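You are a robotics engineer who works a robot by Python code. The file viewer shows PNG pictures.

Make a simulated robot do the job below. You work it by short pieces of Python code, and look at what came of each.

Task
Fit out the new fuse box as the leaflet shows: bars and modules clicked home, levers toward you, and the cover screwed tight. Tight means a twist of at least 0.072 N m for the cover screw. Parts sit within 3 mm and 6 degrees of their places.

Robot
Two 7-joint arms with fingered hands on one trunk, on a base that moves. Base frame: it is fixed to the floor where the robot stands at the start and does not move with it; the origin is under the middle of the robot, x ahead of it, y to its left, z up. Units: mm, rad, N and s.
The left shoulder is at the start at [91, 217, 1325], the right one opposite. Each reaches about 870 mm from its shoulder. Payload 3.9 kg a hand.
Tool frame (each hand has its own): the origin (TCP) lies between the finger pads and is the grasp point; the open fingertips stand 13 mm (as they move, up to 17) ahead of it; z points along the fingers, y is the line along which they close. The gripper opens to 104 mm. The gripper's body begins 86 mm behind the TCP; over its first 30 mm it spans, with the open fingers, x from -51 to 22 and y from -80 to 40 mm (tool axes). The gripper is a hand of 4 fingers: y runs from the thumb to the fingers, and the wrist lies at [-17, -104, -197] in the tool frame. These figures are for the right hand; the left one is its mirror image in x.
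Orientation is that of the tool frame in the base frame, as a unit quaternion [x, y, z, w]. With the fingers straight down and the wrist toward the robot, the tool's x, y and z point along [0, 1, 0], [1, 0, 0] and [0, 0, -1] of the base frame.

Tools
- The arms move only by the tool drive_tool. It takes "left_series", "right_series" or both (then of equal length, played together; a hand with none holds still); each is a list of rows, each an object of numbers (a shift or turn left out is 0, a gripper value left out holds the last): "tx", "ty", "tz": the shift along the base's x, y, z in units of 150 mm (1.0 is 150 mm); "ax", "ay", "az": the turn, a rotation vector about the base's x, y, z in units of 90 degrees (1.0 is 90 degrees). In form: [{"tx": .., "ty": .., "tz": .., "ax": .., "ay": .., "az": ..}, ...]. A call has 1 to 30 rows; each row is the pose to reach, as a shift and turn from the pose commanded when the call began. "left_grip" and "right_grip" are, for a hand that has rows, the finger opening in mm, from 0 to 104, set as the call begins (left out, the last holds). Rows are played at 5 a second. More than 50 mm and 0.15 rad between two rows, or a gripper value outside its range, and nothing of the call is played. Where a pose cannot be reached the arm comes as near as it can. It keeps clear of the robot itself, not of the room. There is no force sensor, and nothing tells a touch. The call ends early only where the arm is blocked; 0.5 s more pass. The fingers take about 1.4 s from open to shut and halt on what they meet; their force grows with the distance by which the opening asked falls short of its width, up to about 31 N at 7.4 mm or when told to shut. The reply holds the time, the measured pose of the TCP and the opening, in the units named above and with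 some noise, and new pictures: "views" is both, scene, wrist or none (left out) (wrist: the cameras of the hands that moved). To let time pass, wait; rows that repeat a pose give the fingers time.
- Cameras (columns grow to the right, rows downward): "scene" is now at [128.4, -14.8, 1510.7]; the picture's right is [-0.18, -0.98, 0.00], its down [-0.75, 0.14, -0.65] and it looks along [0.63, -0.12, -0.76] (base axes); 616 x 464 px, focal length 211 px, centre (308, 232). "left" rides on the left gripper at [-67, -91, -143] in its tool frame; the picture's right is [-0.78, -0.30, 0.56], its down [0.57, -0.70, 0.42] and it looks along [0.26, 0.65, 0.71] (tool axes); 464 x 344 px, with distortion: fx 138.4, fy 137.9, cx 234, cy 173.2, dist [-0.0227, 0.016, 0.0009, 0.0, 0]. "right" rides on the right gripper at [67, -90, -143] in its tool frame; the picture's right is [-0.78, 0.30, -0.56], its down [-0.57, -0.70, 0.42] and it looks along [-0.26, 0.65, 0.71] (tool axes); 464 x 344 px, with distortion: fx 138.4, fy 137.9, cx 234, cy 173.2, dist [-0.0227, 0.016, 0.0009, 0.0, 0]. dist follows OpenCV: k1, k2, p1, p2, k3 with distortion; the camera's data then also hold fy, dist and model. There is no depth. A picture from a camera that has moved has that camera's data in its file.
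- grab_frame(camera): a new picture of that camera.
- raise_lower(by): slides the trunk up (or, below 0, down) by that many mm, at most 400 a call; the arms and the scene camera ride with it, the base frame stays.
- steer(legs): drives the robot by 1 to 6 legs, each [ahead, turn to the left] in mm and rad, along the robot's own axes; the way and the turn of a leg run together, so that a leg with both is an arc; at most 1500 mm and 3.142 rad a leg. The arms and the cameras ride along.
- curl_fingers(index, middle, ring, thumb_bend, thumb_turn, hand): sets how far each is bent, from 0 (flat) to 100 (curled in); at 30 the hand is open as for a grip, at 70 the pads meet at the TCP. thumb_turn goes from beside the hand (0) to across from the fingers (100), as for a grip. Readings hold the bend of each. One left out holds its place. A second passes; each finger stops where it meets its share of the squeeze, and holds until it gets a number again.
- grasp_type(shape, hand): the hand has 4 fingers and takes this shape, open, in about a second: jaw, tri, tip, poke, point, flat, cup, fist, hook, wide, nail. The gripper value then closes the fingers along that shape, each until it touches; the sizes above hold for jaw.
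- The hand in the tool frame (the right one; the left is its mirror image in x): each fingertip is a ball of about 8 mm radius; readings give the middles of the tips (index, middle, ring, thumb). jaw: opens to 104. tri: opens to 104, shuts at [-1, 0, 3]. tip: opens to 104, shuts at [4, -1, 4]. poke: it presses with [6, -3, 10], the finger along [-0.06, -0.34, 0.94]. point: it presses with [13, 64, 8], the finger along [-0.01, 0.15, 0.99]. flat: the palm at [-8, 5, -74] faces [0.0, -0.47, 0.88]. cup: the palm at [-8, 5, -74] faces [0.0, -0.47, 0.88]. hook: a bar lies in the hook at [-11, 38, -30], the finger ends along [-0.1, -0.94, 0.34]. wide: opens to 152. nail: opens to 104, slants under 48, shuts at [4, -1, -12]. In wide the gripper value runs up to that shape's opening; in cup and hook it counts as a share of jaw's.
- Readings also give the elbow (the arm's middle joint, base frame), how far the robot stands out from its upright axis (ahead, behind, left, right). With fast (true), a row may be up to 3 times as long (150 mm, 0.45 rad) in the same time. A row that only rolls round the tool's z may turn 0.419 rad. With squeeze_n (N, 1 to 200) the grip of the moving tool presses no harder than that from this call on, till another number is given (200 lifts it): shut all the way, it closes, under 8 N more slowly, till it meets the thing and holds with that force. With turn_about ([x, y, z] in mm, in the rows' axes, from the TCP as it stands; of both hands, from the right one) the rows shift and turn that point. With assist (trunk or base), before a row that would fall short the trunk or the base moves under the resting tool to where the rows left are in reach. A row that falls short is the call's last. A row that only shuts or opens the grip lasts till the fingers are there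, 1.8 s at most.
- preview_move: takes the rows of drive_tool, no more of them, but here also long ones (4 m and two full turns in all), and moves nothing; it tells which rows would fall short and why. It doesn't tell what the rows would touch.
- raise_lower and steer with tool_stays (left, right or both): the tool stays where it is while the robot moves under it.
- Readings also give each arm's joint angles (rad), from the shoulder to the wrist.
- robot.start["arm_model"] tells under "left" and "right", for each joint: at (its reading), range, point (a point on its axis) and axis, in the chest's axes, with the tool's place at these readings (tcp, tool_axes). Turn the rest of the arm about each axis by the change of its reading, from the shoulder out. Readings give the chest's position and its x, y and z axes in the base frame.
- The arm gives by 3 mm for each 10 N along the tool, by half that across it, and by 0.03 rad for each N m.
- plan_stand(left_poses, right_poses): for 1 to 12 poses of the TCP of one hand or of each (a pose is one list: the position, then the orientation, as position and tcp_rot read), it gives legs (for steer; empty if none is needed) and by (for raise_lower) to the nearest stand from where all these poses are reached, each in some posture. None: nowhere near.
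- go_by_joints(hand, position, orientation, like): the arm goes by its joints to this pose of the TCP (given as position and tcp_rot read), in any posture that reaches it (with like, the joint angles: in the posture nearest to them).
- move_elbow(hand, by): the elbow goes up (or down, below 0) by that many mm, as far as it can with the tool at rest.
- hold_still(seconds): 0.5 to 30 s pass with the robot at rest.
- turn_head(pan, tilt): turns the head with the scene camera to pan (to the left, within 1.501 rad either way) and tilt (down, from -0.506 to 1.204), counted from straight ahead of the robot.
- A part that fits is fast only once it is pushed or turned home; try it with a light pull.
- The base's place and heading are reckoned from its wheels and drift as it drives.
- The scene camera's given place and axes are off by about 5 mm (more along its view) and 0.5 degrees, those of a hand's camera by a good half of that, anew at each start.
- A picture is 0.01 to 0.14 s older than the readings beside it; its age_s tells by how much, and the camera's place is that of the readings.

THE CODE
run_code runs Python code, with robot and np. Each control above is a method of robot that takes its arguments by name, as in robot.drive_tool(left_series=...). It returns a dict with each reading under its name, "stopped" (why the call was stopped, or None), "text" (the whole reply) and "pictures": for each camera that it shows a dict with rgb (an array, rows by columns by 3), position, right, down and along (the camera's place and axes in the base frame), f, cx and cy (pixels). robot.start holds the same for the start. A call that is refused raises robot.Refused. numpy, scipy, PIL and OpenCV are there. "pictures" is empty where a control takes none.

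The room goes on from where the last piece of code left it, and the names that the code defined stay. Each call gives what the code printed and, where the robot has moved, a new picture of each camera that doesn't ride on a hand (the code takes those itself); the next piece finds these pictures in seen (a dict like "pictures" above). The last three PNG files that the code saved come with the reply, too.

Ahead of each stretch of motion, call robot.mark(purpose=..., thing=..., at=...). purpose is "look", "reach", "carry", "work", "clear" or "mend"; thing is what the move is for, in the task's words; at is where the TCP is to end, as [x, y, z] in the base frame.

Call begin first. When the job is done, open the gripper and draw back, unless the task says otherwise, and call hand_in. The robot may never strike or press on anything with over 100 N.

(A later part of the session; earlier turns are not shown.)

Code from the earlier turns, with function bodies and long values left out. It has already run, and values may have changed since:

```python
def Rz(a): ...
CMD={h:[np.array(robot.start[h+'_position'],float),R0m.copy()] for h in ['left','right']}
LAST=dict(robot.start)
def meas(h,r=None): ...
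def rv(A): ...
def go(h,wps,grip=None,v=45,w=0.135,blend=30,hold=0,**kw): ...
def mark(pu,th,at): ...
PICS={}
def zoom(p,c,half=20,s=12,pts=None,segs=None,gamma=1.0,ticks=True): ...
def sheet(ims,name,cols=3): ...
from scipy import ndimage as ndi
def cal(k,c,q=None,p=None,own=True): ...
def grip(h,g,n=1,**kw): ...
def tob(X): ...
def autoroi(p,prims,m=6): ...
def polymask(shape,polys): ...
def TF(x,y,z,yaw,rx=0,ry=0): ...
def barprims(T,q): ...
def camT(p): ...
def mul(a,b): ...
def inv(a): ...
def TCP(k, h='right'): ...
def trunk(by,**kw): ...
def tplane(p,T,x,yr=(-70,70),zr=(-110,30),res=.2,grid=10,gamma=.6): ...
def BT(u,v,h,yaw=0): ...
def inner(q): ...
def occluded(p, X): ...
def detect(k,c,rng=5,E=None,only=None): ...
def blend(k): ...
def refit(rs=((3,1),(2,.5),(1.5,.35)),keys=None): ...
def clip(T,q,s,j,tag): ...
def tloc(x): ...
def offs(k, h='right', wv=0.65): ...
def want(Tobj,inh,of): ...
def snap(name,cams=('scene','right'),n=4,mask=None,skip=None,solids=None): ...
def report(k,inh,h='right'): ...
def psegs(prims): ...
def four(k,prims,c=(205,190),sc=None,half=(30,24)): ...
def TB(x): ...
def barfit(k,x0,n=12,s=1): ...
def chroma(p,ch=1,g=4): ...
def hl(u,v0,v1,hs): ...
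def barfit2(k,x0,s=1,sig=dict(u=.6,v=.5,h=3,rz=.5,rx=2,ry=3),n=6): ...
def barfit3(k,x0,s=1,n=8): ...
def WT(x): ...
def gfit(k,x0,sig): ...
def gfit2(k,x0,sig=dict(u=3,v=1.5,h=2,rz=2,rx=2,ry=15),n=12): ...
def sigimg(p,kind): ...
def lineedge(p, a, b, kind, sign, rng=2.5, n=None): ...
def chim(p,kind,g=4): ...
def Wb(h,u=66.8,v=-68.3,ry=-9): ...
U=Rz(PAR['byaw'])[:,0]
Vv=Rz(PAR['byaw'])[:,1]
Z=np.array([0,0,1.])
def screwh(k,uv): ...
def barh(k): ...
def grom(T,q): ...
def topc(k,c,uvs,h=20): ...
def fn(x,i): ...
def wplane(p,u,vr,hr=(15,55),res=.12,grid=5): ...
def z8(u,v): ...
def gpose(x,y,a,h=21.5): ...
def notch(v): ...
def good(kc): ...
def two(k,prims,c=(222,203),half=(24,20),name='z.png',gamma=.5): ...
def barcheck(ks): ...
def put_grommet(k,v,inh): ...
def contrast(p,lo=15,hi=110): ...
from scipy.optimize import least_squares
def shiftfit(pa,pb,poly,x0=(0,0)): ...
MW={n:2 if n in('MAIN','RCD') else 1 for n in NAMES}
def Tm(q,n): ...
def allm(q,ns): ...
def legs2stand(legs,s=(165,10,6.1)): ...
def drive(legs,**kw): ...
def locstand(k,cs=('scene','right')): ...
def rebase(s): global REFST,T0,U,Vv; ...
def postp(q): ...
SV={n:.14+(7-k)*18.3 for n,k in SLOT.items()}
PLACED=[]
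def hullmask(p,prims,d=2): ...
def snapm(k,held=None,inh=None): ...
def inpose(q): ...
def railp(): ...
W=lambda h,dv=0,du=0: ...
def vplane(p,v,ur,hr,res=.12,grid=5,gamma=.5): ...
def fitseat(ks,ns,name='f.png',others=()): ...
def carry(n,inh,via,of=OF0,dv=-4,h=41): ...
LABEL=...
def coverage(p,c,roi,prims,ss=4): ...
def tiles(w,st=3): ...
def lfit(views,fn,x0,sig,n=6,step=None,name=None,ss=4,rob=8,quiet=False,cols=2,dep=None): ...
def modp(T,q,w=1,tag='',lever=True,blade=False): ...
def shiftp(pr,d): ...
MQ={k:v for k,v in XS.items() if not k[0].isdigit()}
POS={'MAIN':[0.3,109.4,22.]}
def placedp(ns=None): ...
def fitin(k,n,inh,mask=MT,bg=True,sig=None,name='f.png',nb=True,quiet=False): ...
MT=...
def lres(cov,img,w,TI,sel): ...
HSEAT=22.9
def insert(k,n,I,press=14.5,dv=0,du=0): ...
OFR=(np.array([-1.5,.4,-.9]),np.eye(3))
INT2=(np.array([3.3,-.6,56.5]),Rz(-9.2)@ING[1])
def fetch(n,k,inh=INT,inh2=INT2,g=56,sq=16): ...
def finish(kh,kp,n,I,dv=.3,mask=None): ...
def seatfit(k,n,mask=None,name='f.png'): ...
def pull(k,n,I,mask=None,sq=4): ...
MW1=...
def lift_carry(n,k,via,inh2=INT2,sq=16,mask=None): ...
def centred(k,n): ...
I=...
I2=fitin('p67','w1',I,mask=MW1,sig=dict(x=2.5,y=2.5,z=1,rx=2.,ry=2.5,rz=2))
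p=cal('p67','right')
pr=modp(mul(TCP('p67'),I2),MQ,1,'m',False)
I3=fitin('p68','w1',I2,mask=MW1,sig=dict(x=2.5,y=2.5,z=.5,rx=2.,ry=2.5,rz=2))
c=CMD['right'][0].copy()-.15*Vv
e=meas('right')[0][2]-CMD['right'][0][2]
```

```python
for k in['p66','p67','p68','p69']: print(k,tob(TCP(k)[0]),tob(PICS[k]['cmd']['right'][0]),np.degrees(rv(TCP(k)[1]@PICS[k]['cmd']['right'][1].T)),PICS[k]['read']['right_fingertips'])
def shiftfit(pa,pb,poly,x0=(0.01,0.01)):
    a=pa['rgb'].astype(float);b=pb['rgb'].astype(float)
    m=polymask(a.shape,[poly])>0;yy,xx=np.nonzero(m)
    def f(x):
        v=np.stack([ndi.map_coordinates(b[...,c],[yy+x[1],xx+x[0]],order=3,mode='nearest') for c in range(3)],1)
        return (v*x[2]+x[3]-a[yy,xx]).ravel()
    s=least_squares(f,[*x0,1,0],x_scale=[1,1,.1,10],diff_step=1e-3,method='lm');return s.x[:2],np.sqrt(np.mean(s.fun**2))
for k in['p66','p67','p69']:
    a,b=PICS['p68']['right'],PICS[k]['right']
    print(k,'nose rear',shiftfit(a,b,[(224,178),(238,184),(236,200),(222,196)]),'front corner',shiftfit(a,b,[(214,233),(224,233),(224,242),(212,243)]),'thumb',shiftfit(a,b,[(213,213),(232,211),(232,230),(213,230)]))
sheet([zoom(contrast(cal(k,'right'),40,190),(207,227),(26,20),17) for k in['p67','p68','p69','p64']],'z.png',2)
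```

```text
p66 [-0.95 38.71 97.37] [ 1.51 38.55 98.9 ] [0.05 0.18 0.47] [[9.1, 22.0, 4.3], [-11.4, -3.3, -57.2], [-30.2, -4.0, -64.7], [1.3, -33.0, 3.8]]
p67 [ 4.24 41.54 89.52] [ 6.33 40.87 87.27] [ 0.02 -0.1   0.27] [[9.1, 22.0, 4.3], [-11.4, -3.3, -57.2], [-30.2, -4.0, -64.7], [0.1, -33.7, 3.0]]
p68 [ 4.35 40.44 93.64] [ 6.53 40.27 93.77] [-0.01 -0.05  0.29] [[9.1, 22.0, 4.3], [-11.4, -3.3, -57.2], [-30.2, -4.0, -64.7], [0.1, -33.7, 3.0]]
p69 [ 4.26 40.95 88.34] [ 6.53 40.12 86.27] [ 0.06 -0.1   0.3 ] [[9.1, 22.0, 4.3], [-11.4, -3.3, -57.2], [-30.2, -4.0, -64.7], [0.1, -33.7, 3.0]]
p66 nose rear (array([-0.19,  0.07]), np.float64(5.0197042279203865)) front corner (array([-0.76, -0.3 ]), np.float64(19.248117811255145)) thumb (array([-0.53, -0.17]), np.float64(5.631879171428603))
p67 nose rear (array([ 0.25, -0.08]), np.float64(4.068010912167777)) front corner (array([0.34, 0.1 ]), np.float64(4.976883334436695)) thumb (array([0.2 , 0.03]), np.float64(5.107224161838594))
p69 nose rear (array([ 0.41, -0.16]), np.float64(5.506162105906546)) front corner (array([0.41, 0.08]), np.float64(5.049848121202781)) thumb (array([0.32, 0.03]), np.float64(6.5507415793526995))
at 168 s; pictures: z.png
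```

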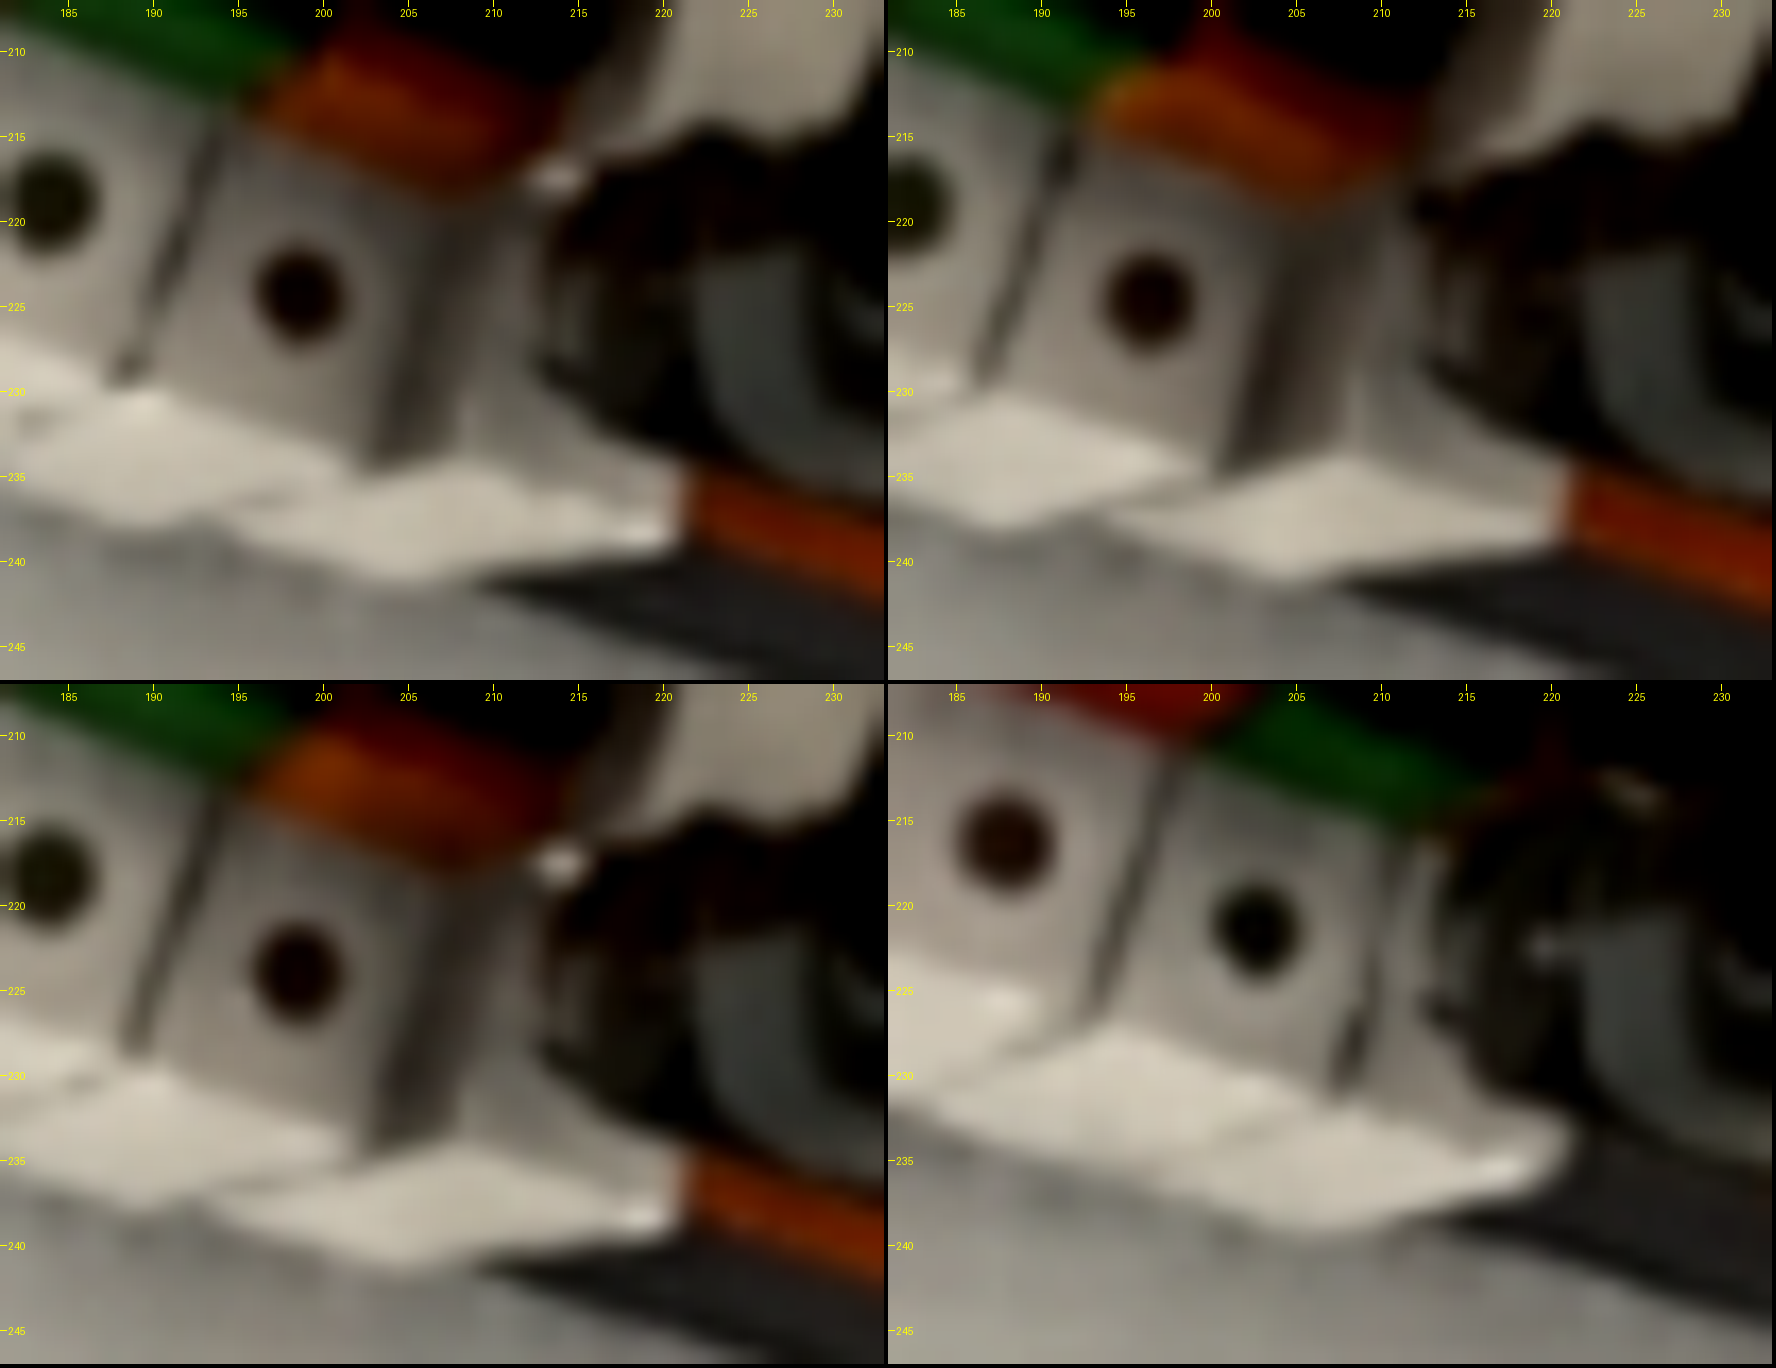

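```python
c=CMD['right'][0].copy()
r=go('right',[(c+2*U-.5*Z,None,.6)],blend=0)
snapm('p70','w1',I3);I4=fitin('p70','w1',(I3[0]-[0,0,.5],I3[1]),mask=MW1,sig=dict(x=2.5,y=2.5,z=.5,rx=2.,ry=2.5,rz=2));print(LAST['right_fingertips'],tob(TCP('p70')[0]),tob(CMD['right'][0]))
```

```text
right t 169.0 pos [549.1 -67.1 927.2] err [-1.96 -1.23  1.74] roterr [ 0.16 -0.12  0.37] grip 35.3 q [0.515, 0.41, -1.421, 1.852, -0.098, -1.442, 1.511] elb [326.7, -405.4, 1137.0]
('p70', 'scene') 559 med 0.10 [-0.1   0.05 -0.2 ] [0.04 0.02 0.02]
('p70', 'right') 472 med 0.13 [-0.67 -0.77 -0.99] [-0.09 -0.05 -0.09]
x=4.41(0.61), y=-5.82(0.41), z=55.36(0.46), rx=1.23(0.53), ry=0.69(0.65), rz=-9.44(0.43), nu=0.23(0.15), nv=63.72(0.15), nh=23.10(0.25) rms [3.1] last 0.08
p70 w1 in box [ 0.09 45.86 32.45] [0.32 1.2  1.21] target v 45.89
[[9.1, 22.0, 4.3], [-11.4, -3.3, -57.2], [-30.2, -4.0, -64.7], [-1.2, -33.1, 3.0]] [ 5.24 41.18 87.86] [ 8.53 40.12 85.77]
at 169 s; pictures: scene, f.png
```

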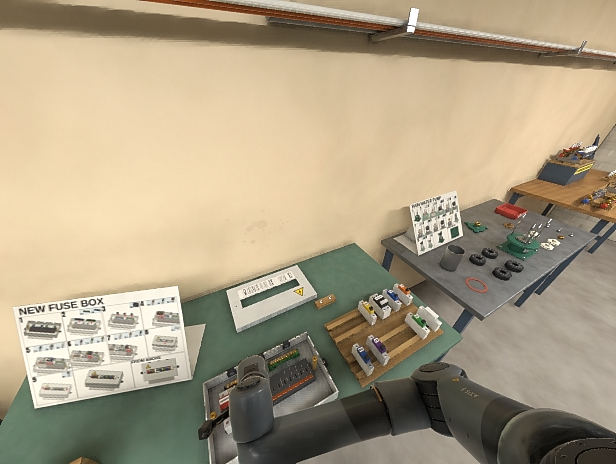

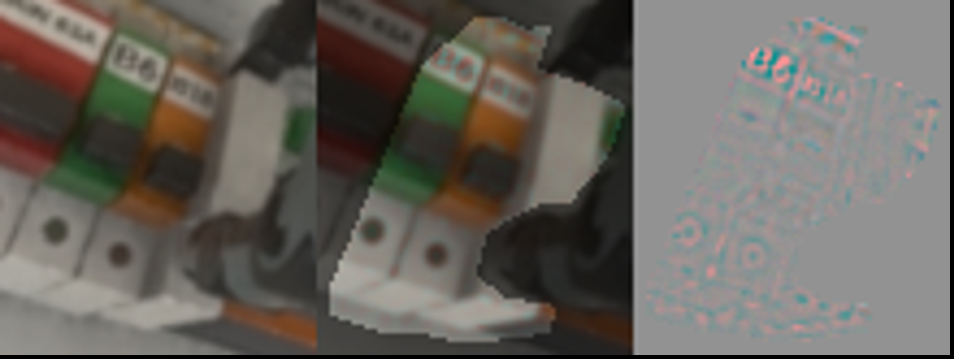

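```python
c=CMD['right'][0].copy()
r=go('right',[(c-2*U-1*Z,None,1.2),(c-2*U-4.5*Z,None,2)],blend=0)
snapm('p71','w1',I3);I4=fitin('p71','w1',(I3[0]-[0,0,.5],I3[1]),mask=MW1,sig=dict(x=2.5,y=2.5,z=.5,rx=2.,ry=2.5,rz=2));print(LAST['right_fingertips'],tob(TCP('p71')[0]),tob(CMD['right'][0]))
```

```text
right t 170.1 pos [550.1 -66.6 924. ] err [ 1.03 -0.51  3.04] roterr [ 0.16 -0.28  0.21] grip 35.3 q [0.511, 0.41, -1.424, 1.847, -0.106, -1.433, 1.517] elb [326.3, -406.4, 1137.4]
('p71', 'scene') 556 med 0.10 [-0.18  0.09  0.07] [0.04 0.01 0.01]
('p71', 'right') 471 med 0.13 [-0.43  0.3  -1.84] [-0.04 -0.14 -0.14]
x=4.31(0.64), y=-5.55(0.42), z=55.41(0.46), rx=1.05(0.51), ry=0.53(0.66), rz=-9.63(0.43), nu=0.25(0.14), nv=63.78(0.14), nh=23.18(0.25) rms [3.4] last 0.16
p71 w1 in box [-0.05 45.85 29.86] [0.22 0.9  1.39] target v 45.89
[[9.1, 22.0, 4.3], [-11.4, -3.3, -57.2], [-30.2, -4.0, -64.7], [-1.2, -33.1, 3.0]] [ 4.71 41.24 85.31] [ 6.53 40.12 81.27]
at 170 s; pictures: scene, f.png
```

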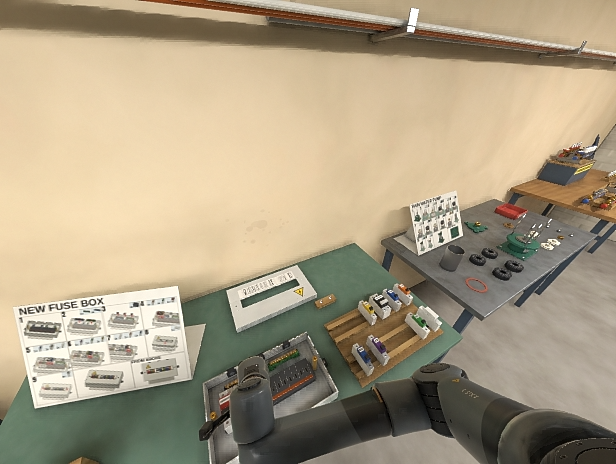

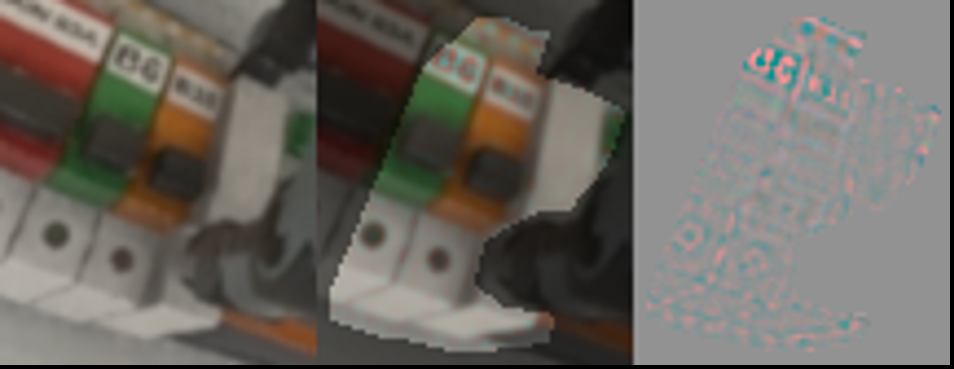

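```python
c=CMD['right'][0].copy();A=Rz(-1.)@CMD['right'][1]
mark('work',LABEL['w1'],c-3*Z)
r=go('right',[(c-.7*U-4*Z,A,3),(c-.7*U-12.5*Z,A,3)],blend=2,hold=1)
snapm('p72','w1',I3);I4=fitin('p72','w1',(I3[0]-[0,0,.5],I3[1]),mask=MW1,sig=dict(x=2.5,y=2.5,z=.5,rx=2.,ry=2.5,rz=2));print(LAST['right_fingertips'],tob(TCP('p72')[0]),tob(CMD['right'][0]))
seatfit('p72','w1',MW1,name=None)
zoom(cal('p72','right'),(205,206),(42,39),10,gamma=.8).save('z.png')
```

```text
right t 171.4 pos [547.4 -64.3 918.5] err [-0.98  1.87 10.04] roterr [ 0.71 -0.71  0.24] grip 35.9 q [0.499, 0.398, -1.428, 1.82, -0.127, -1.422, 1.538] elb [322.9, -400.2, 1136.5]
('p72', 'scene') 564 med 0.10 [-0.06  0.02 -0.08] [0.04 0.01 0.01]
('p72', 'right') 484 med 0.12 [-0.14  0.01 -0.32] [-0.06 -0.06 -0.2 ]
x=3.06(0.71), y=-5.57(0.47), z=55.54(0.46), rx=1.17(0.59), ry=-0.07(0.84), rz=-10.52(0.48), nu=0.18(0.14), nv=63.74(0.13), nh=23.14(0.24) rms [3.1] last 0.31
p72 w1 in box [-0.16 46.22 23.45] [-0.05  0.54  1.34] target v 45.89
[[9.3, 21.2, 4.4], [-11.4, -3.3, -57.2], [-30.2, -4.0, -64.7], [-0.9, -32.5, 1.6]] [ 4.24 42.45 79.05] [ 5.83 40.12 68.77]
p72 w1 seat [[ 0.37 45.47 22.08  0.95]
 [ 0.29 45.59 22.32  0.97]] target v 45.89
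at 171 s; pictures: scene, f.png, z.png
```

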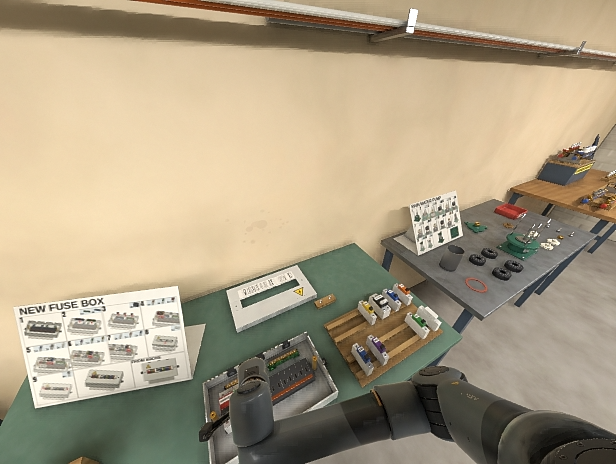

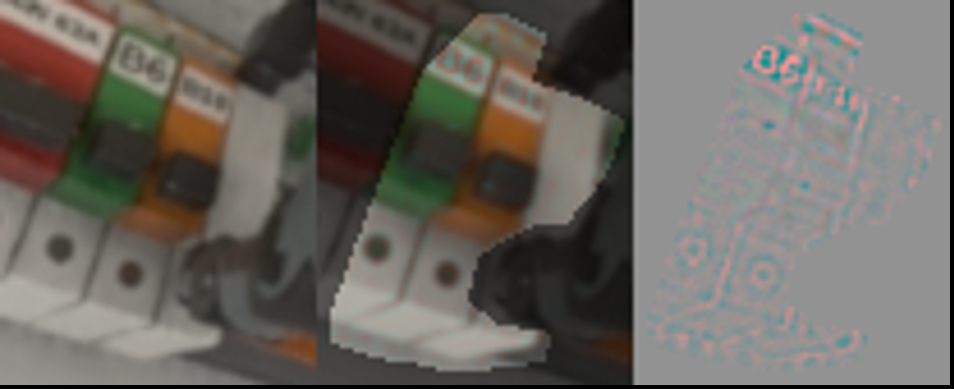

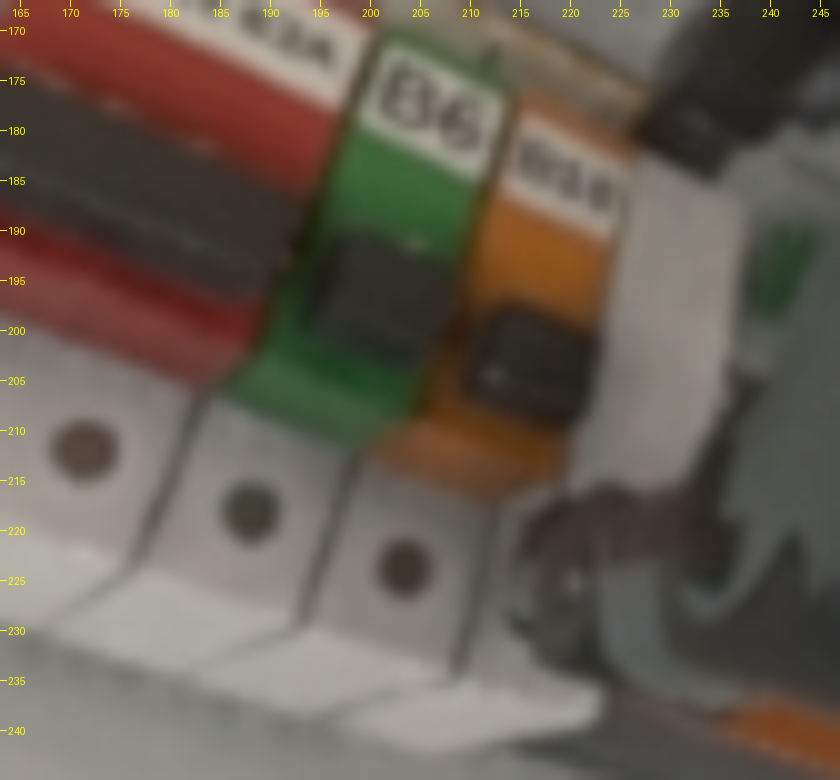

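```python
b=pull('p73','w1',I4,MW1)
if b[2]<24.6:
    PLACED.append('w1');POS['w1']=[.2,45.5,HSEAT];POS['o1']=[.25,63.75,HSEAT]
    J=fetch('RCD','p74')
    if centred('p74','RCD'): I=lift_carry('RCD','p75',[(62,-476,168),(55,-390,168),(20,-160,150),(0,-30,118)],sq=20)
```

```text
right t 172.9 pos [548.2 -66.6 925.6] err [-0.18 -0.43  0.  ] roterr [ 0.16 -0.13  0.24] grip 36.3 q [0.497, 0.401, -1.415, 1.847, -0.113, -1.45, 1.52] elb [321.7, -404.9, 1130.9]
('p73', 'scene') 566 med 0.09 [-0.25  0.06  0.09] [0.04 0.02 0.01]
('p73', 'right') 468 med 0.12 [-1.08  0.07 -0.56] [-0.11 -0.11 -0.05]
p73 w1 seat [[ 0.31 44.52 21.86  0.15]
 [ 0.33 44.44 21.73  0.25]] target v 45.89
TCP h 85.2, cmd h 85.9 HOLDS
right t 176.9 pos [ 662.9 -571.9  918.1] err [-1.19 -0.31  0.33] roterr [ 0.   -0.07  0.33] grip 55.9 q [0.522, 1.295, -1.166, 1.529, 0.77, -0.346, 0.794] elb [260.8, -585.2, 1300.4]
('p74', 'scene') 774 med 0.10 [-0.18  0.01  0.2 ] [0.03 0.01 0.  ]
('p74', 'right') 237 med 0.08 [-0.3   0.23  0.44] [-0.04  0.   -0.01]
p74 RCD in box [  61.45 -471.49   21.57] [ 0.08  0.5  -0.2 ] target v 18.44
in hand: fit [ 4.22 -0.86 55.57] by camera pose [ 4.23 -0.1  55.47]
right t 177.6 pos [ 662.9 -571.5  917. ] err [-1.19  0.09 -0.77] roterr [-0.   -0.23  0.33] grip 45.9 q [0.52, 1.295, -1.164, 1.531, 0.768, -0.347, 0.796] elb [261.4, -586.9, 1299.6]
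right t 178.5 pos [ 662.7 -571.8  916.9] err [-1.39 -0.21 -0.87] roterr [ 0.   -0.07  0.01] grip 38.4 q [0.522, 1.295, -1.166, 1.529, 0.771, -0.347, 0.796] elb [260.0, -587.2, 1301.9]
[[8.9, 24.7, 4.3], [-11.4, -2.5, -51.7], [-29.7, -6.5, -59.6], [-2.2, -27.2, 1.4]]
right t 182.2 pos [547.9 -97.1 937.6] err [ 0.52 -1.61 -0.99] roterr [-0.16  0.1   0.41] grip 37.8 q [0.543, 0.532, -1.435, 1.963, -0.059, -1.438, 1.545] elb [329.2, -436.9, 1153.7]
('p75', 'scene') 561 med 0.10 [-0.08  0.08 -0.09] [0.04 0.02 0.02]
('p75', 'right') 597 med 0.13 [-0.03 -0.07 -1.5 ] [ 0.02 -0.09 -0.13]
x=4.12(0.34), y=-0.97(0.24), z=56.31(0.33), rx=0.63(0.25), ry=0.88(0.34), rz=-8.88(0.24), nu=-0.16(0.19), nv=45.14(0.14), nh=22.80(0.28) rms [2.7] last 0.05
p75 RCD in box [-0.54 14.96 42.49] [0.77 0.73 0.24] target v 18.44
[[9.1, 26.2, 4.1], [-10.8, -2.1, -56.9], [-29.9, -4.2, -64.5], [-0.2, -29.1, 2.9]]
at 182 s; pictures: scene, g.png, f.png, z.png
```

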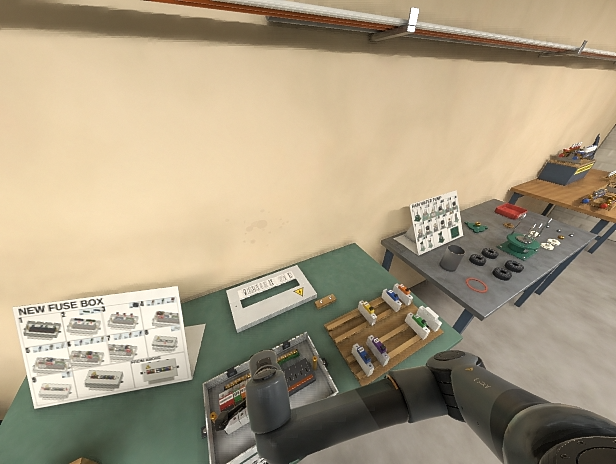

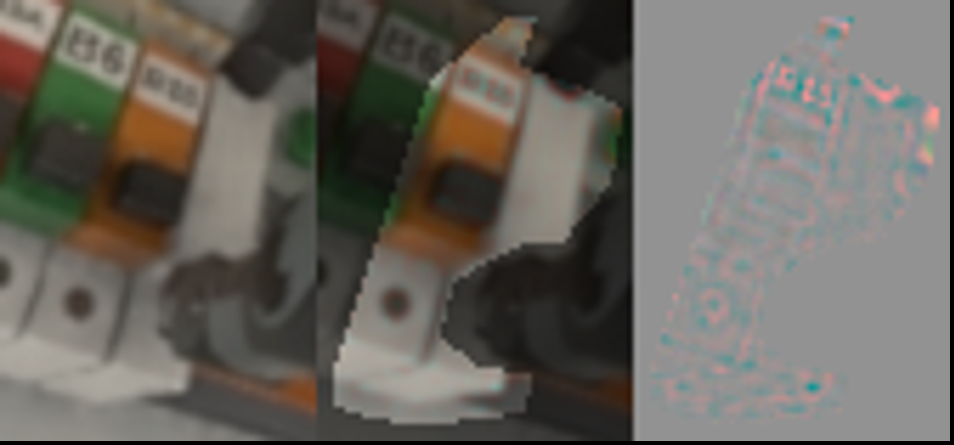

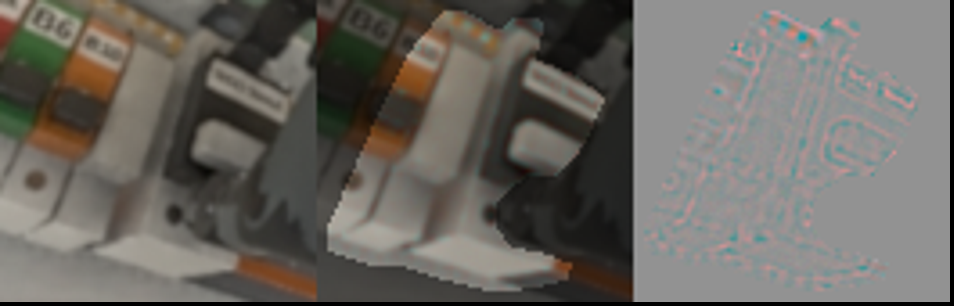

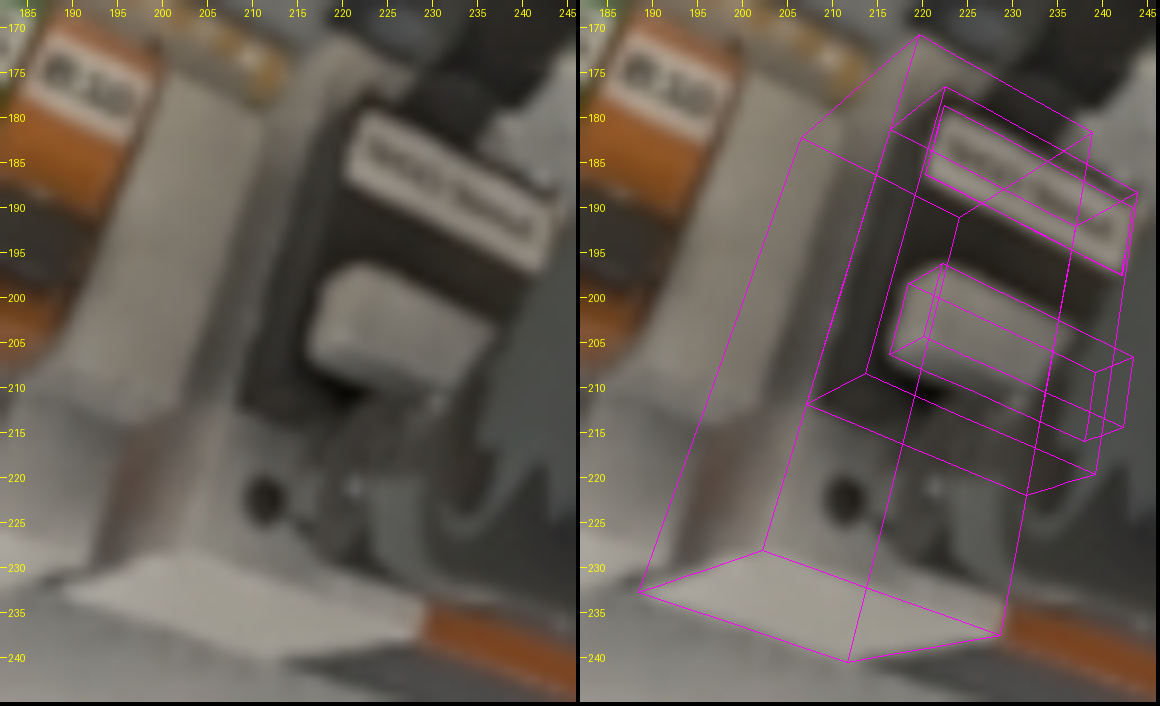

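```python
def insert(k,n,I,press=13.8,dv=-.45,du=.15):
    of=offs(k,wv=.85);W=lambda h,d=0:want(BT(du,SV[n]+dv+d,h),I,of)
    mark('work',LABEL[n],W(HSEAT)[0])
    r=go('right',[W(38.5)+(4,),W(29)+(4,)],blend=8)
    h=tob(mul(meas('right'),I)[0])[2]
    if h>32.3: print('RESISTS at',h);return False
    r=go('right',[W(23,-.2)+(4,),W(press,-1.2)+(3,)],blend=4,hold=1)
    print('module by readings',tob(mul(meas('right'),I)[0]),'force ~%.0f N'%(3.3*(meas('right')[0][2]-CMD['right'][0][2]-of[0][2])),r['right_fingertips'])
    return True
def pull(k,n,I,mask=None,sq=4,back=1.0):
    c=CMD['right'][0].copy();e=meas('right')[0][2]-c[2]+.6
    r=go('right',[(c+e*Z+back*Vv,None,e/2.5),(c+(e+6)*Z+back*Vv,None,3.)],blend=2,grip=34,squeeze_n=sq)
    snapm(k,n,I);b=seatfit(k,n,mask,name='g.png');t=tob(TCP(k)[0])[2]
    print('TCP h %.1f, cmd h %.1f'%(t,tob(CMD['right'][0])[2]),'HOLDS' if b[2]<24.6 else 'CAME UP?');return b
def finish(kh,kp,n,I,dv=-.45,mask=None):
    if not insert(kh,n,I,dv=dv): return False
    h=tob(mul(meas('right'),I)[0])[2]
    if h>24.6: print('NOT DOWN');return False
    b=pull(kp,n,I,mask)
    if b[2]>=24.6: return False
    PLACED.append(n);POS[n]=[.2,SV[n]-.45,HSEAT];return True
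POS['w1']=[0,45.2,HSEAT]
if finish('p75','p76','RCD',I):
    J=fetch('bl1','p77')
    if centred('p77','bl1'): I=lift_carry('bl1','p78',[(-58,-290,148),(-22,-160,148),(0,-55,118)])
```

```text
right t 183.4 pos [545.3 -91.9 925. ] err [-1.3  -0.36 -0.28] roterr [ 0.19 -0.07  0.23] grip 37.6 q [0.532, 0.504, -1.456, 1.915, -0.098, -1.426, 1.569] elb [324.7, -431.3, 1148.3]
right t 184.8 pos [546.2 -91.4 919.7] err [-0.54  1.34  9.62] roterr [0.68 0.08 0.23] grip 38.0 q [0.524, 0.501, -1.452, 1.892, -0.103, -1.398, 1.573] elb [326.3, -430.3, 1148.9]
module by readings [ 1.2  19.35 23.69] force ~32 N [[9.1, 26.2, 4.1], [-10.8, -2.1, -56.9], [-29.9, -4.2, -64.5], [-0.6, -27.6, 2.6]]
right t 186.3 pos [546.7 -92.2 924.7] err [ 0.07 -0.46 -1.6 ] roterr [0.11 0.17 0.31] grip 38.2 q [0.538, 0.506, -1.459, 1.915, -0.093, -1.426, 1.573] elb [325.8, -426.1, 1148.0]
('p76', 'scene') 573 med 0.10 [-0.15  0.06 -0.01] [0.03 0.01 0.01]
('p76', 'right') 457 med 0.14 [-0.52 -0.06 -0.49] [-0.05 -0.11 -0.09]
p76 RCD seat [[-0.06 18.68 24.09  0.2 ]
 [ 0.06 18.5  23.86  0.23]] target v 18.44
TCP h 84.5, cmd h 86.6 HOLDS
right t 189.3 pos [ 519.4 -400.5  918.1] err [-0.53  0.35  0.33] roterr [ 0.   -0.07  0.01] grip 57.1 q [0.201, 1.424, -1.185, 2.119, -0.12, -0.67, 1.597] elb [191.8, -594.0, 1309.8]
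('p77', 'scene') 746 med 0.09 [-0.08 -0.04  0.19] [0.03 0.   0.01]
('p77', 'right') 839 med 0.11 [-0.32  0.76  0.66] [-0.02 -0.02 -0.1 ]
p77 bl1 in box [ -61.82 -285.17   21.44] [ 0.12  0.08 -0.02] target v -9.01
in hand: fit [ 4.33 -1.06 55.59] by camera pose [ 3.93 -0.82 55.35]
right t 190.0 pos [ 518.9 -400.4  918.4] err [-1.03  0.45  0.63] roterr [ 0.   -0.07  0.01] grip 47.7 q [0.201, 1.426, -1.187, 2.121, -0.117, -0.67, 1.595] elb [191.8, -594.0, 1309.8]
right t 190.9 pos [ 519.  -400.3  918.4] err [-0.93  0.55  0.63] roterr [ 0.   -0.07  0.01] grip 40.4 q [0.201, 1.426, -1.187, 2.122, -0.115, -0.672, 1.595] elb [191.8, -596.6, 1311.2]
[[9.5, 27.4, 4.2], [-10.6, -3.8, -48.2], [-29.6, -6.8, -55.6], [-1.0, -27.6, 3.0]]
right t 193.4 pos [ 550.  -122.6  936.8] err [-0.5   0.17 -1.79] roterr [-0.08  0.01  0.41] grip 38.1 q [0.55, 0.621, -1.435, 2.011, -0.044, -1.398, 1.553] elb [326.9, -459.9, 1165.5]
('p78', 'scene') 562 med 0.10 [-0.21  0.15 -0.02] [0.04 0.02 0.01]
('p78', 'right') 525 med 0.10 [-1.11  0.14 -0.97] [-0.1  -0.09 -0.17]
x=2.85(0.50), y=1.06(0.29), z=56.55(0.49), rx=0.27(0.37), ry=-0.59(0.55), rz=-9.44(0.43), nu=0.21(0.11), nv=18.20(0.10), nh=23.32(0.22) rms [2.8] last 0.04
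p78 bl1 in box [  1.12 -13.1   41.54] [-0.73  0.47  0.72] target v -9.01
[[9.5, 27.4, 4.2], [-11.2, -1.9, -57.1], [-29.7, -4.7, -64.3], [-0.8, -27.1, 2.8]]
at 193 s; pictures: scene, g.png, f.png, z.png
```

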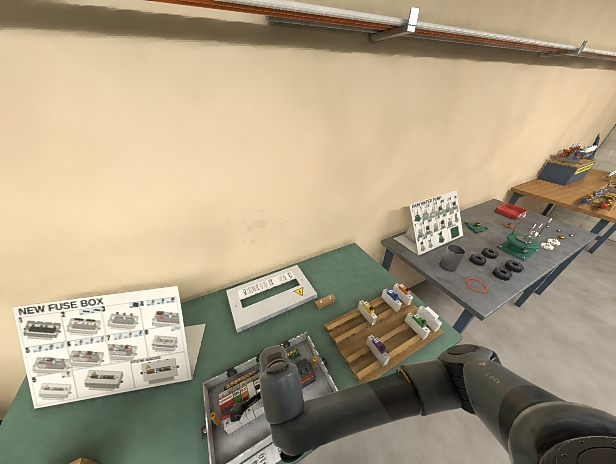

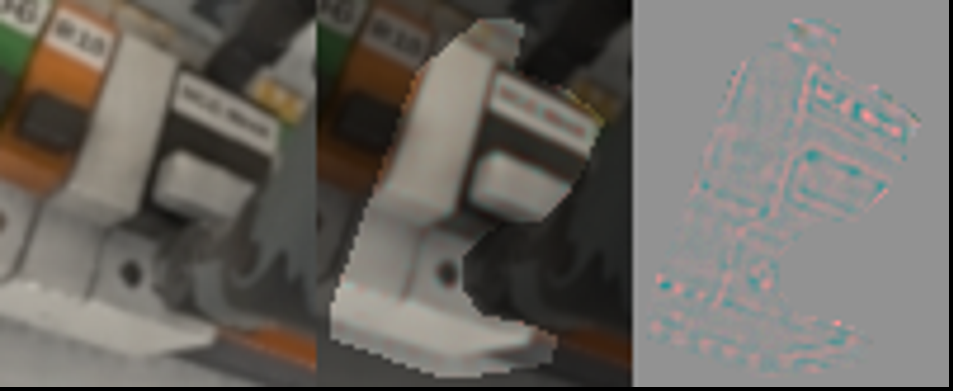

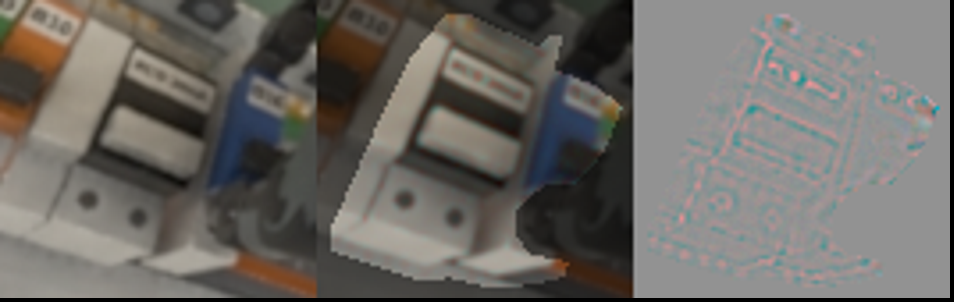

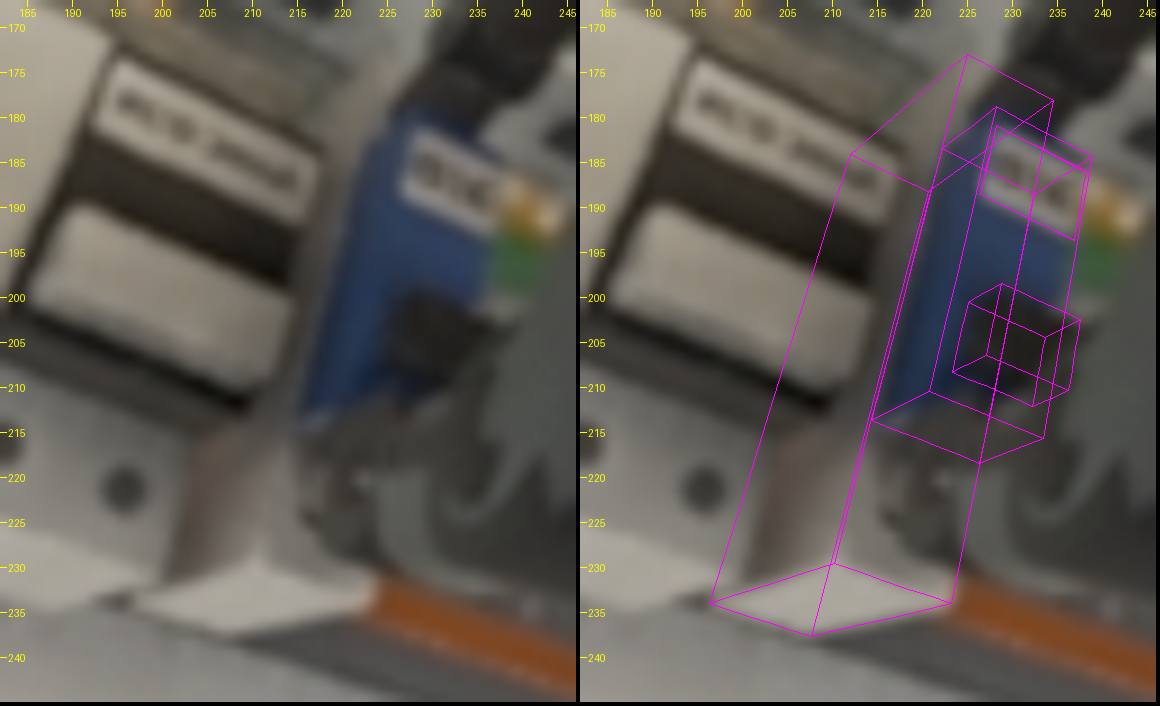

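```python
def lift_carry(n,k,via,inh2=INT2,sq=16,mask=None):
    r=grip('right',0,3,squeeze_n=sq)
    if r['right_grip_width']>43: r=grip('right',None,1)
    print(r['right_fingertips'])
    if r['right_grip_width']<30: print('NO GRIP');return
    carry(n,inh2,via,of=OFR,dv=-3.5,h=41.5)
    f=np.array(LAST['right_fingertips']);i0=(np.array([inh2[0][0],(f[0,1]+f[3,1])/2+1.,inh2[0][2]]),inh2[1])
    snapm(k,n,i0);I=fitin(k,n,i0,mask=mask or MT,sig=dict(x=2,y=1.5,z=.8,rx=1.,ry=2.5,rz=2),name=None)
    p=cal(k,'right');pr=modp(mul(TCP(k),I),MQ,MW[n],'m',n[0]!='w')[:4]
    sheet([zoom(p,(214,206),(32,39),9,gamma=.8),zoom(p,(214,206),(32,39),9,segs=psegs(pr),gamma=.8)],'z.png',2);print(LAST['right_fingertips'])
    return I
POS['RCD']=[.2,18.2,23.1]
if finish('p78','p79','bl1',I):
    J=fetch('ye','p80')
    if centred('p80','ye'): I=lift_carry('ye','p81',[(62,-405,135),(25,-170,150),(0,-72,120)])
```

```text
right t 194.7 pos [ 547.9 -119.9  925.5] err [-0.61  0.04 -0.65] roterr [ 0.04 -0.05  0.14] grip 38.1 q [0.525, 0.611, -1.443, 1.979, -0.082, -1.372, 1.587] elb [318.4, -458.2, 1159.9]
right t 196.0 pos [ 547.1 -119.6  918. ] err [-1.55  1.53  7.05] roterr [0.45 0.02 0.31] grip 39.0 q [0.518, 0.604, -1.443, 1.953, -0.086, -1.346, 1.588] elb [321.1, -456.8, 1160.0]
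module by readings [ 0.49 -9.12 21.84] force ~26 N [[9.5, 27.4, 4.2], [-11.2, -1.9, -57.1], [-29.7, -4.7, -64.3], [-0.8, -27.1, 2.8]]
right t 197.5 pos [ 548.1 -121.5  922.5] err [-0.44 -1.36 -2.1 ] roterr [-0.03  0.19  0.31] grip 40.4 q [0.517, 0.606, -1.44, 1.97, -0.084, -1.367, 1.58] elb [321.1, -456.8, 1160.0]
('p79', 'scene') 569 med 0.09 [-0.18  0.06 -0.05] [0.04 0.01 0.01]
('p79', 'right') 499 med 0.10 [-0.43 -0.42 -1.08] [-0.04 -0.08 -0.07]
p79 bl1 seat [[ 0.19 -9.07 23.54  0.31]
 [ 0.28 -9.14 23.41  0.42]] target v -9.01
TCP h 83.1, cmd h 84.9 HOLDS
right t 200.8 pos [ 655.4 -512.4  917.8] err [-1.65 -2.41  0.03] roterr [ 0.08 -0.32  0.01] grip 57.8 q [0.541, 1.306, -1.243, 1.665, 0.464, -0.417, 1.14] elb [260.7, -580.7, 1300.3]
('p80', 'scene') 733 med 0.09 [-0.27  0.02  0.16] [0.03 0.01 0.  ]
('p80', 'right') 286 med 0.11 [-0.21 -0.11  0.87] [-0.01 -0.02 -0.03]
p80 ye in box [  62.48 -409.68   21.14] [ 0.15 -0.01  0.03] target v -27.31
in hand: fit [ 5.   -0.38 56.11] by camera pose [ 5.04 -0.67 55.57]
right t 202.1 pos [ 655.4 -511.9  917.7] err [-1.65 -1.91 -0.07] roterr [-0.   -0.23 -0.15] grip 40.5 q [0.538, 1.304, -1.241, 1.665, 0.459, -0.417, 1.143] elb [257.4, -583.6, 1299.8]
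[[8.9, 25.0, 3.6], [-10.7, -3.9, -46.3], [-30.5, -7.1, -54.7], [-1.5, -30.7, 2.9]]
right t 205.2 pos [ 552.5 -140.9  938.2] err [-0.07  0.05 -0.39] roterr [-0.08 -0.31  0.41] grip 38.6 q [0.546, 0.686, -1.429, 2.042, -0.04, -1.365, 1.559] elb [319.5, -474.1, 1175.9]
('p81', 'scene') 567 med 0.10 [-0.06  0.13  0.07] [0.04 0.01 0.02]
('p81', 'right') 511 med 0.08 [-0.51 -0.29 -0.82] [-0.14 -0.11 -0.08]
x=4.04(0.54), y=-1.39(0.36), z=56.55(0.52), rx=-0.31(0.43), ry=-0.25(0.61), rz=-9.29(0.45), nu=0.37(0.16), nv=-9.34(0.16), nh=22.91(0.26) rms [2.8] last 0.12
p81 ye in box [ -1.34 -29.88  42.17] [-0.31 -0.33  0.41] target v -27.31
[[8.9, 25.0, 3.6], [-11.4, -3.4, -57.2], [-29.9, -5.5, -63.5], [-0.1, -29.9, 3.6]]
at 205 s; pictures: scene, g.png, z.png
```

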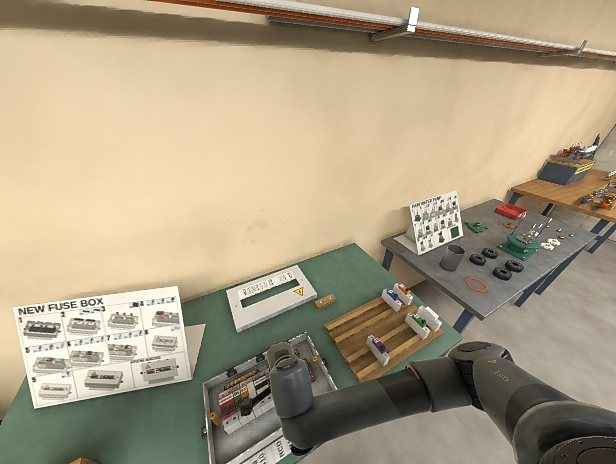

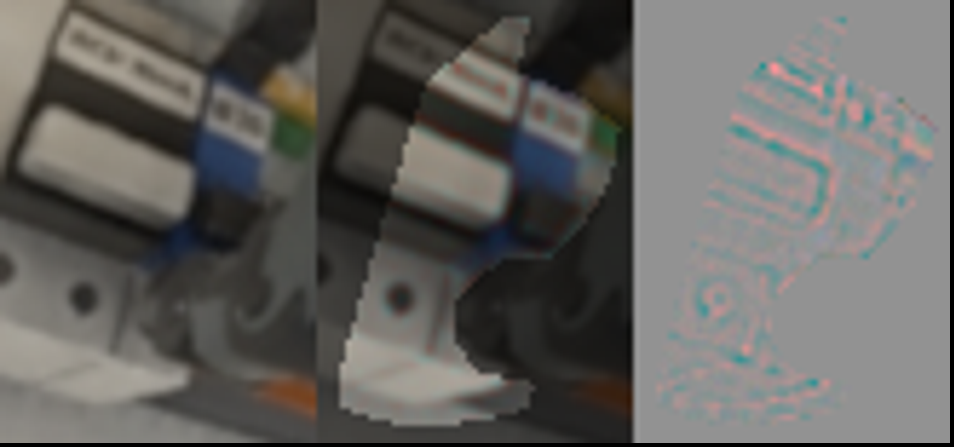

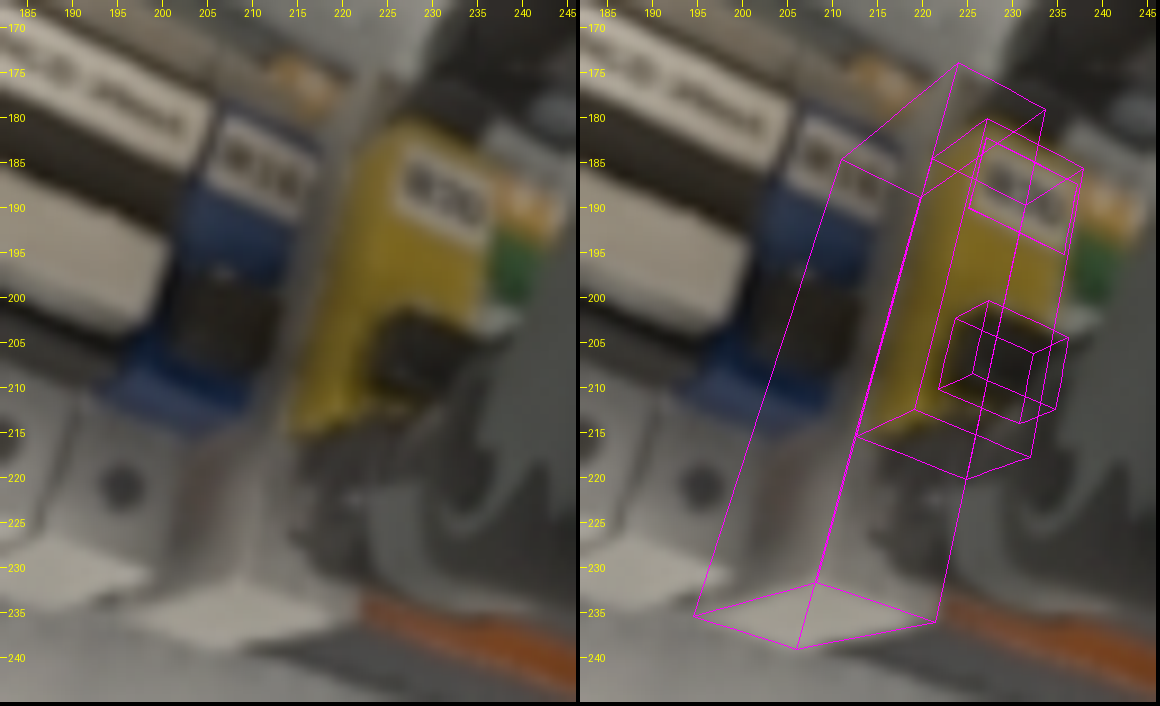

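```python
if finish('p81','p82','ye',I):
    J=fetch('g2','p83')
    if centred('p83','g2'): I=lift_carry('g2','p84',[(-61,-530,140),(-55,-430,167),(-42,-330,167),(-15,-170,150),(0,-90,120)])
```

```text
right t 206.3 pos [ 554.  -139.6  925. ] err [ 0.18 -0.71 -0.43] roterr [-0.11  0.01  0.26] grip 38.6 q [0.55, 0.668, -1.447, 1.997, -0.04, -1.34, 1.581] elb [324.3, -472.0, 1171.8]
right t 207.6 pos [ 552.8 -138.   917.9] err [-1.16  2.09  7.67] roterr [ 0.21 -0.32  0.35] grip 38.7 q [0.541, 0.663, -1.449, 1.974, -0.054, -1.316, 1.587] elb [322.1, -472.1, 1170.3]
module by readings [  1.32 -27.13  21.7 ] force ~26 N [[8.9, 25.0, 3.6], [-11.4, -3.4, -57.2], [-29.9, -5.5, -63.5], [-0.1, -29.9, 3.6]]
right t 209.1 pos [ 552.9 -140.   922.9] err [-0.94 -0.91 -1.6 ] roterr [-0.19 -0.07  0.35] grip 37.8 q [0.541, 0.668, -1.442, 1.993, -0.047, -1.337, 1.576] elb [321.9, -471.4, 1171.7]
('p82', 'scene') 573 med 0.09 [-0.2   0.14  0.11] [0.04 0.01 0.01]
('p82', 'right') 427 med 0.08 [-0.41 -0.23 -0.56] [-0.12 -0.12 -0.08]
p82 ye seat [[  0.16 -27.16  23.44   0.33]
 [  0.21 -27.24  23.32   0.38]] target v -27.31
TCP h 83.3, cmd h 84.8 HOLDS
right t 212.9 pos [ 546.6 -647.5  917.3] err [-1.48 -0.25 -0.47] roterr [ 0.33 -0.08  0.01] grip 58.5 q [0.258, 1.552, -1.178, 1.525, 0.14, 0.037, 1.431] elb [194.3, -597.4, 1350.1]
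('p83', 'scene') 723 med 0.09 [-0.23  0.06  0.09] [0.04 0.01 0.  ]
('p83', 'right') 257 med 0.08 [-0.05  0.03  1.55] [-0.1   0.05 -0.07]
p83 g2 in box [ -61.99 -533.01   21.24] [ 0.35  0.11 -0.01] target v -45.61
in hand: fit [ 4.6  -0.94 56.13] by camera pose [ 4.07 -0.52 55.69]
right t 214.6 pos [ 546.3 -646.8  917.7] err [-1.78  0.45 -0.07] roterr [ 0.33 -0.08  0.01] grip 37.5 q [0.253, 1.55, -1.171, 1.527, 0.14, 0.035, 1.431] elb [191.7, -602.2, 1349.5]
[[9.1, 24.6, 3.4], [-10.6, -4.0, -51.3], [-30.1, -6.5, -59.2], [-1.9, -30.7, 2.7]]
right t 218.1 pos [ 553.8 -159.3  937.8] err [-0.85 -0.17 -0.79] roterr [-0.07  0.17  0.25] grip 35.7 q [0.613, 0.764, -1.485, 2.073, 0.003, -1.328, 1.618] elb [331.5, -492.6, 1198.1]
('p84', 'scene') 562 med 0.09 [-0.17  0.02  0.14] [0.03 0.01 0.01]
('p84', 'right') 508 med 0.08 [ 0.01 -0.29 -0.55] [-0.16 -0.04 -0.07]
x=3.78(0.59), y=-1.60(0.38), z=56.66(0.52), rx=0.28(0.45), ry=-0.58(0.67), rz=-7.70(0.47), nu=0.38(0.16), nv=-27.66(0.16), nh=22.98(0.27) rms [3.0] last 0.11
p84 g2 in box [ -2.23 -49.4   41.89] [-0.7   0.7  -1.37] target v -45.61
[[8.7, 24.9, 4.6], [-11.6, -2.6, -57.7], [-30.3, -4.6, -64.6], [0.8, -29.4, 2.9]]
at 218 s; pictures: scene, g.png, z.png
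```

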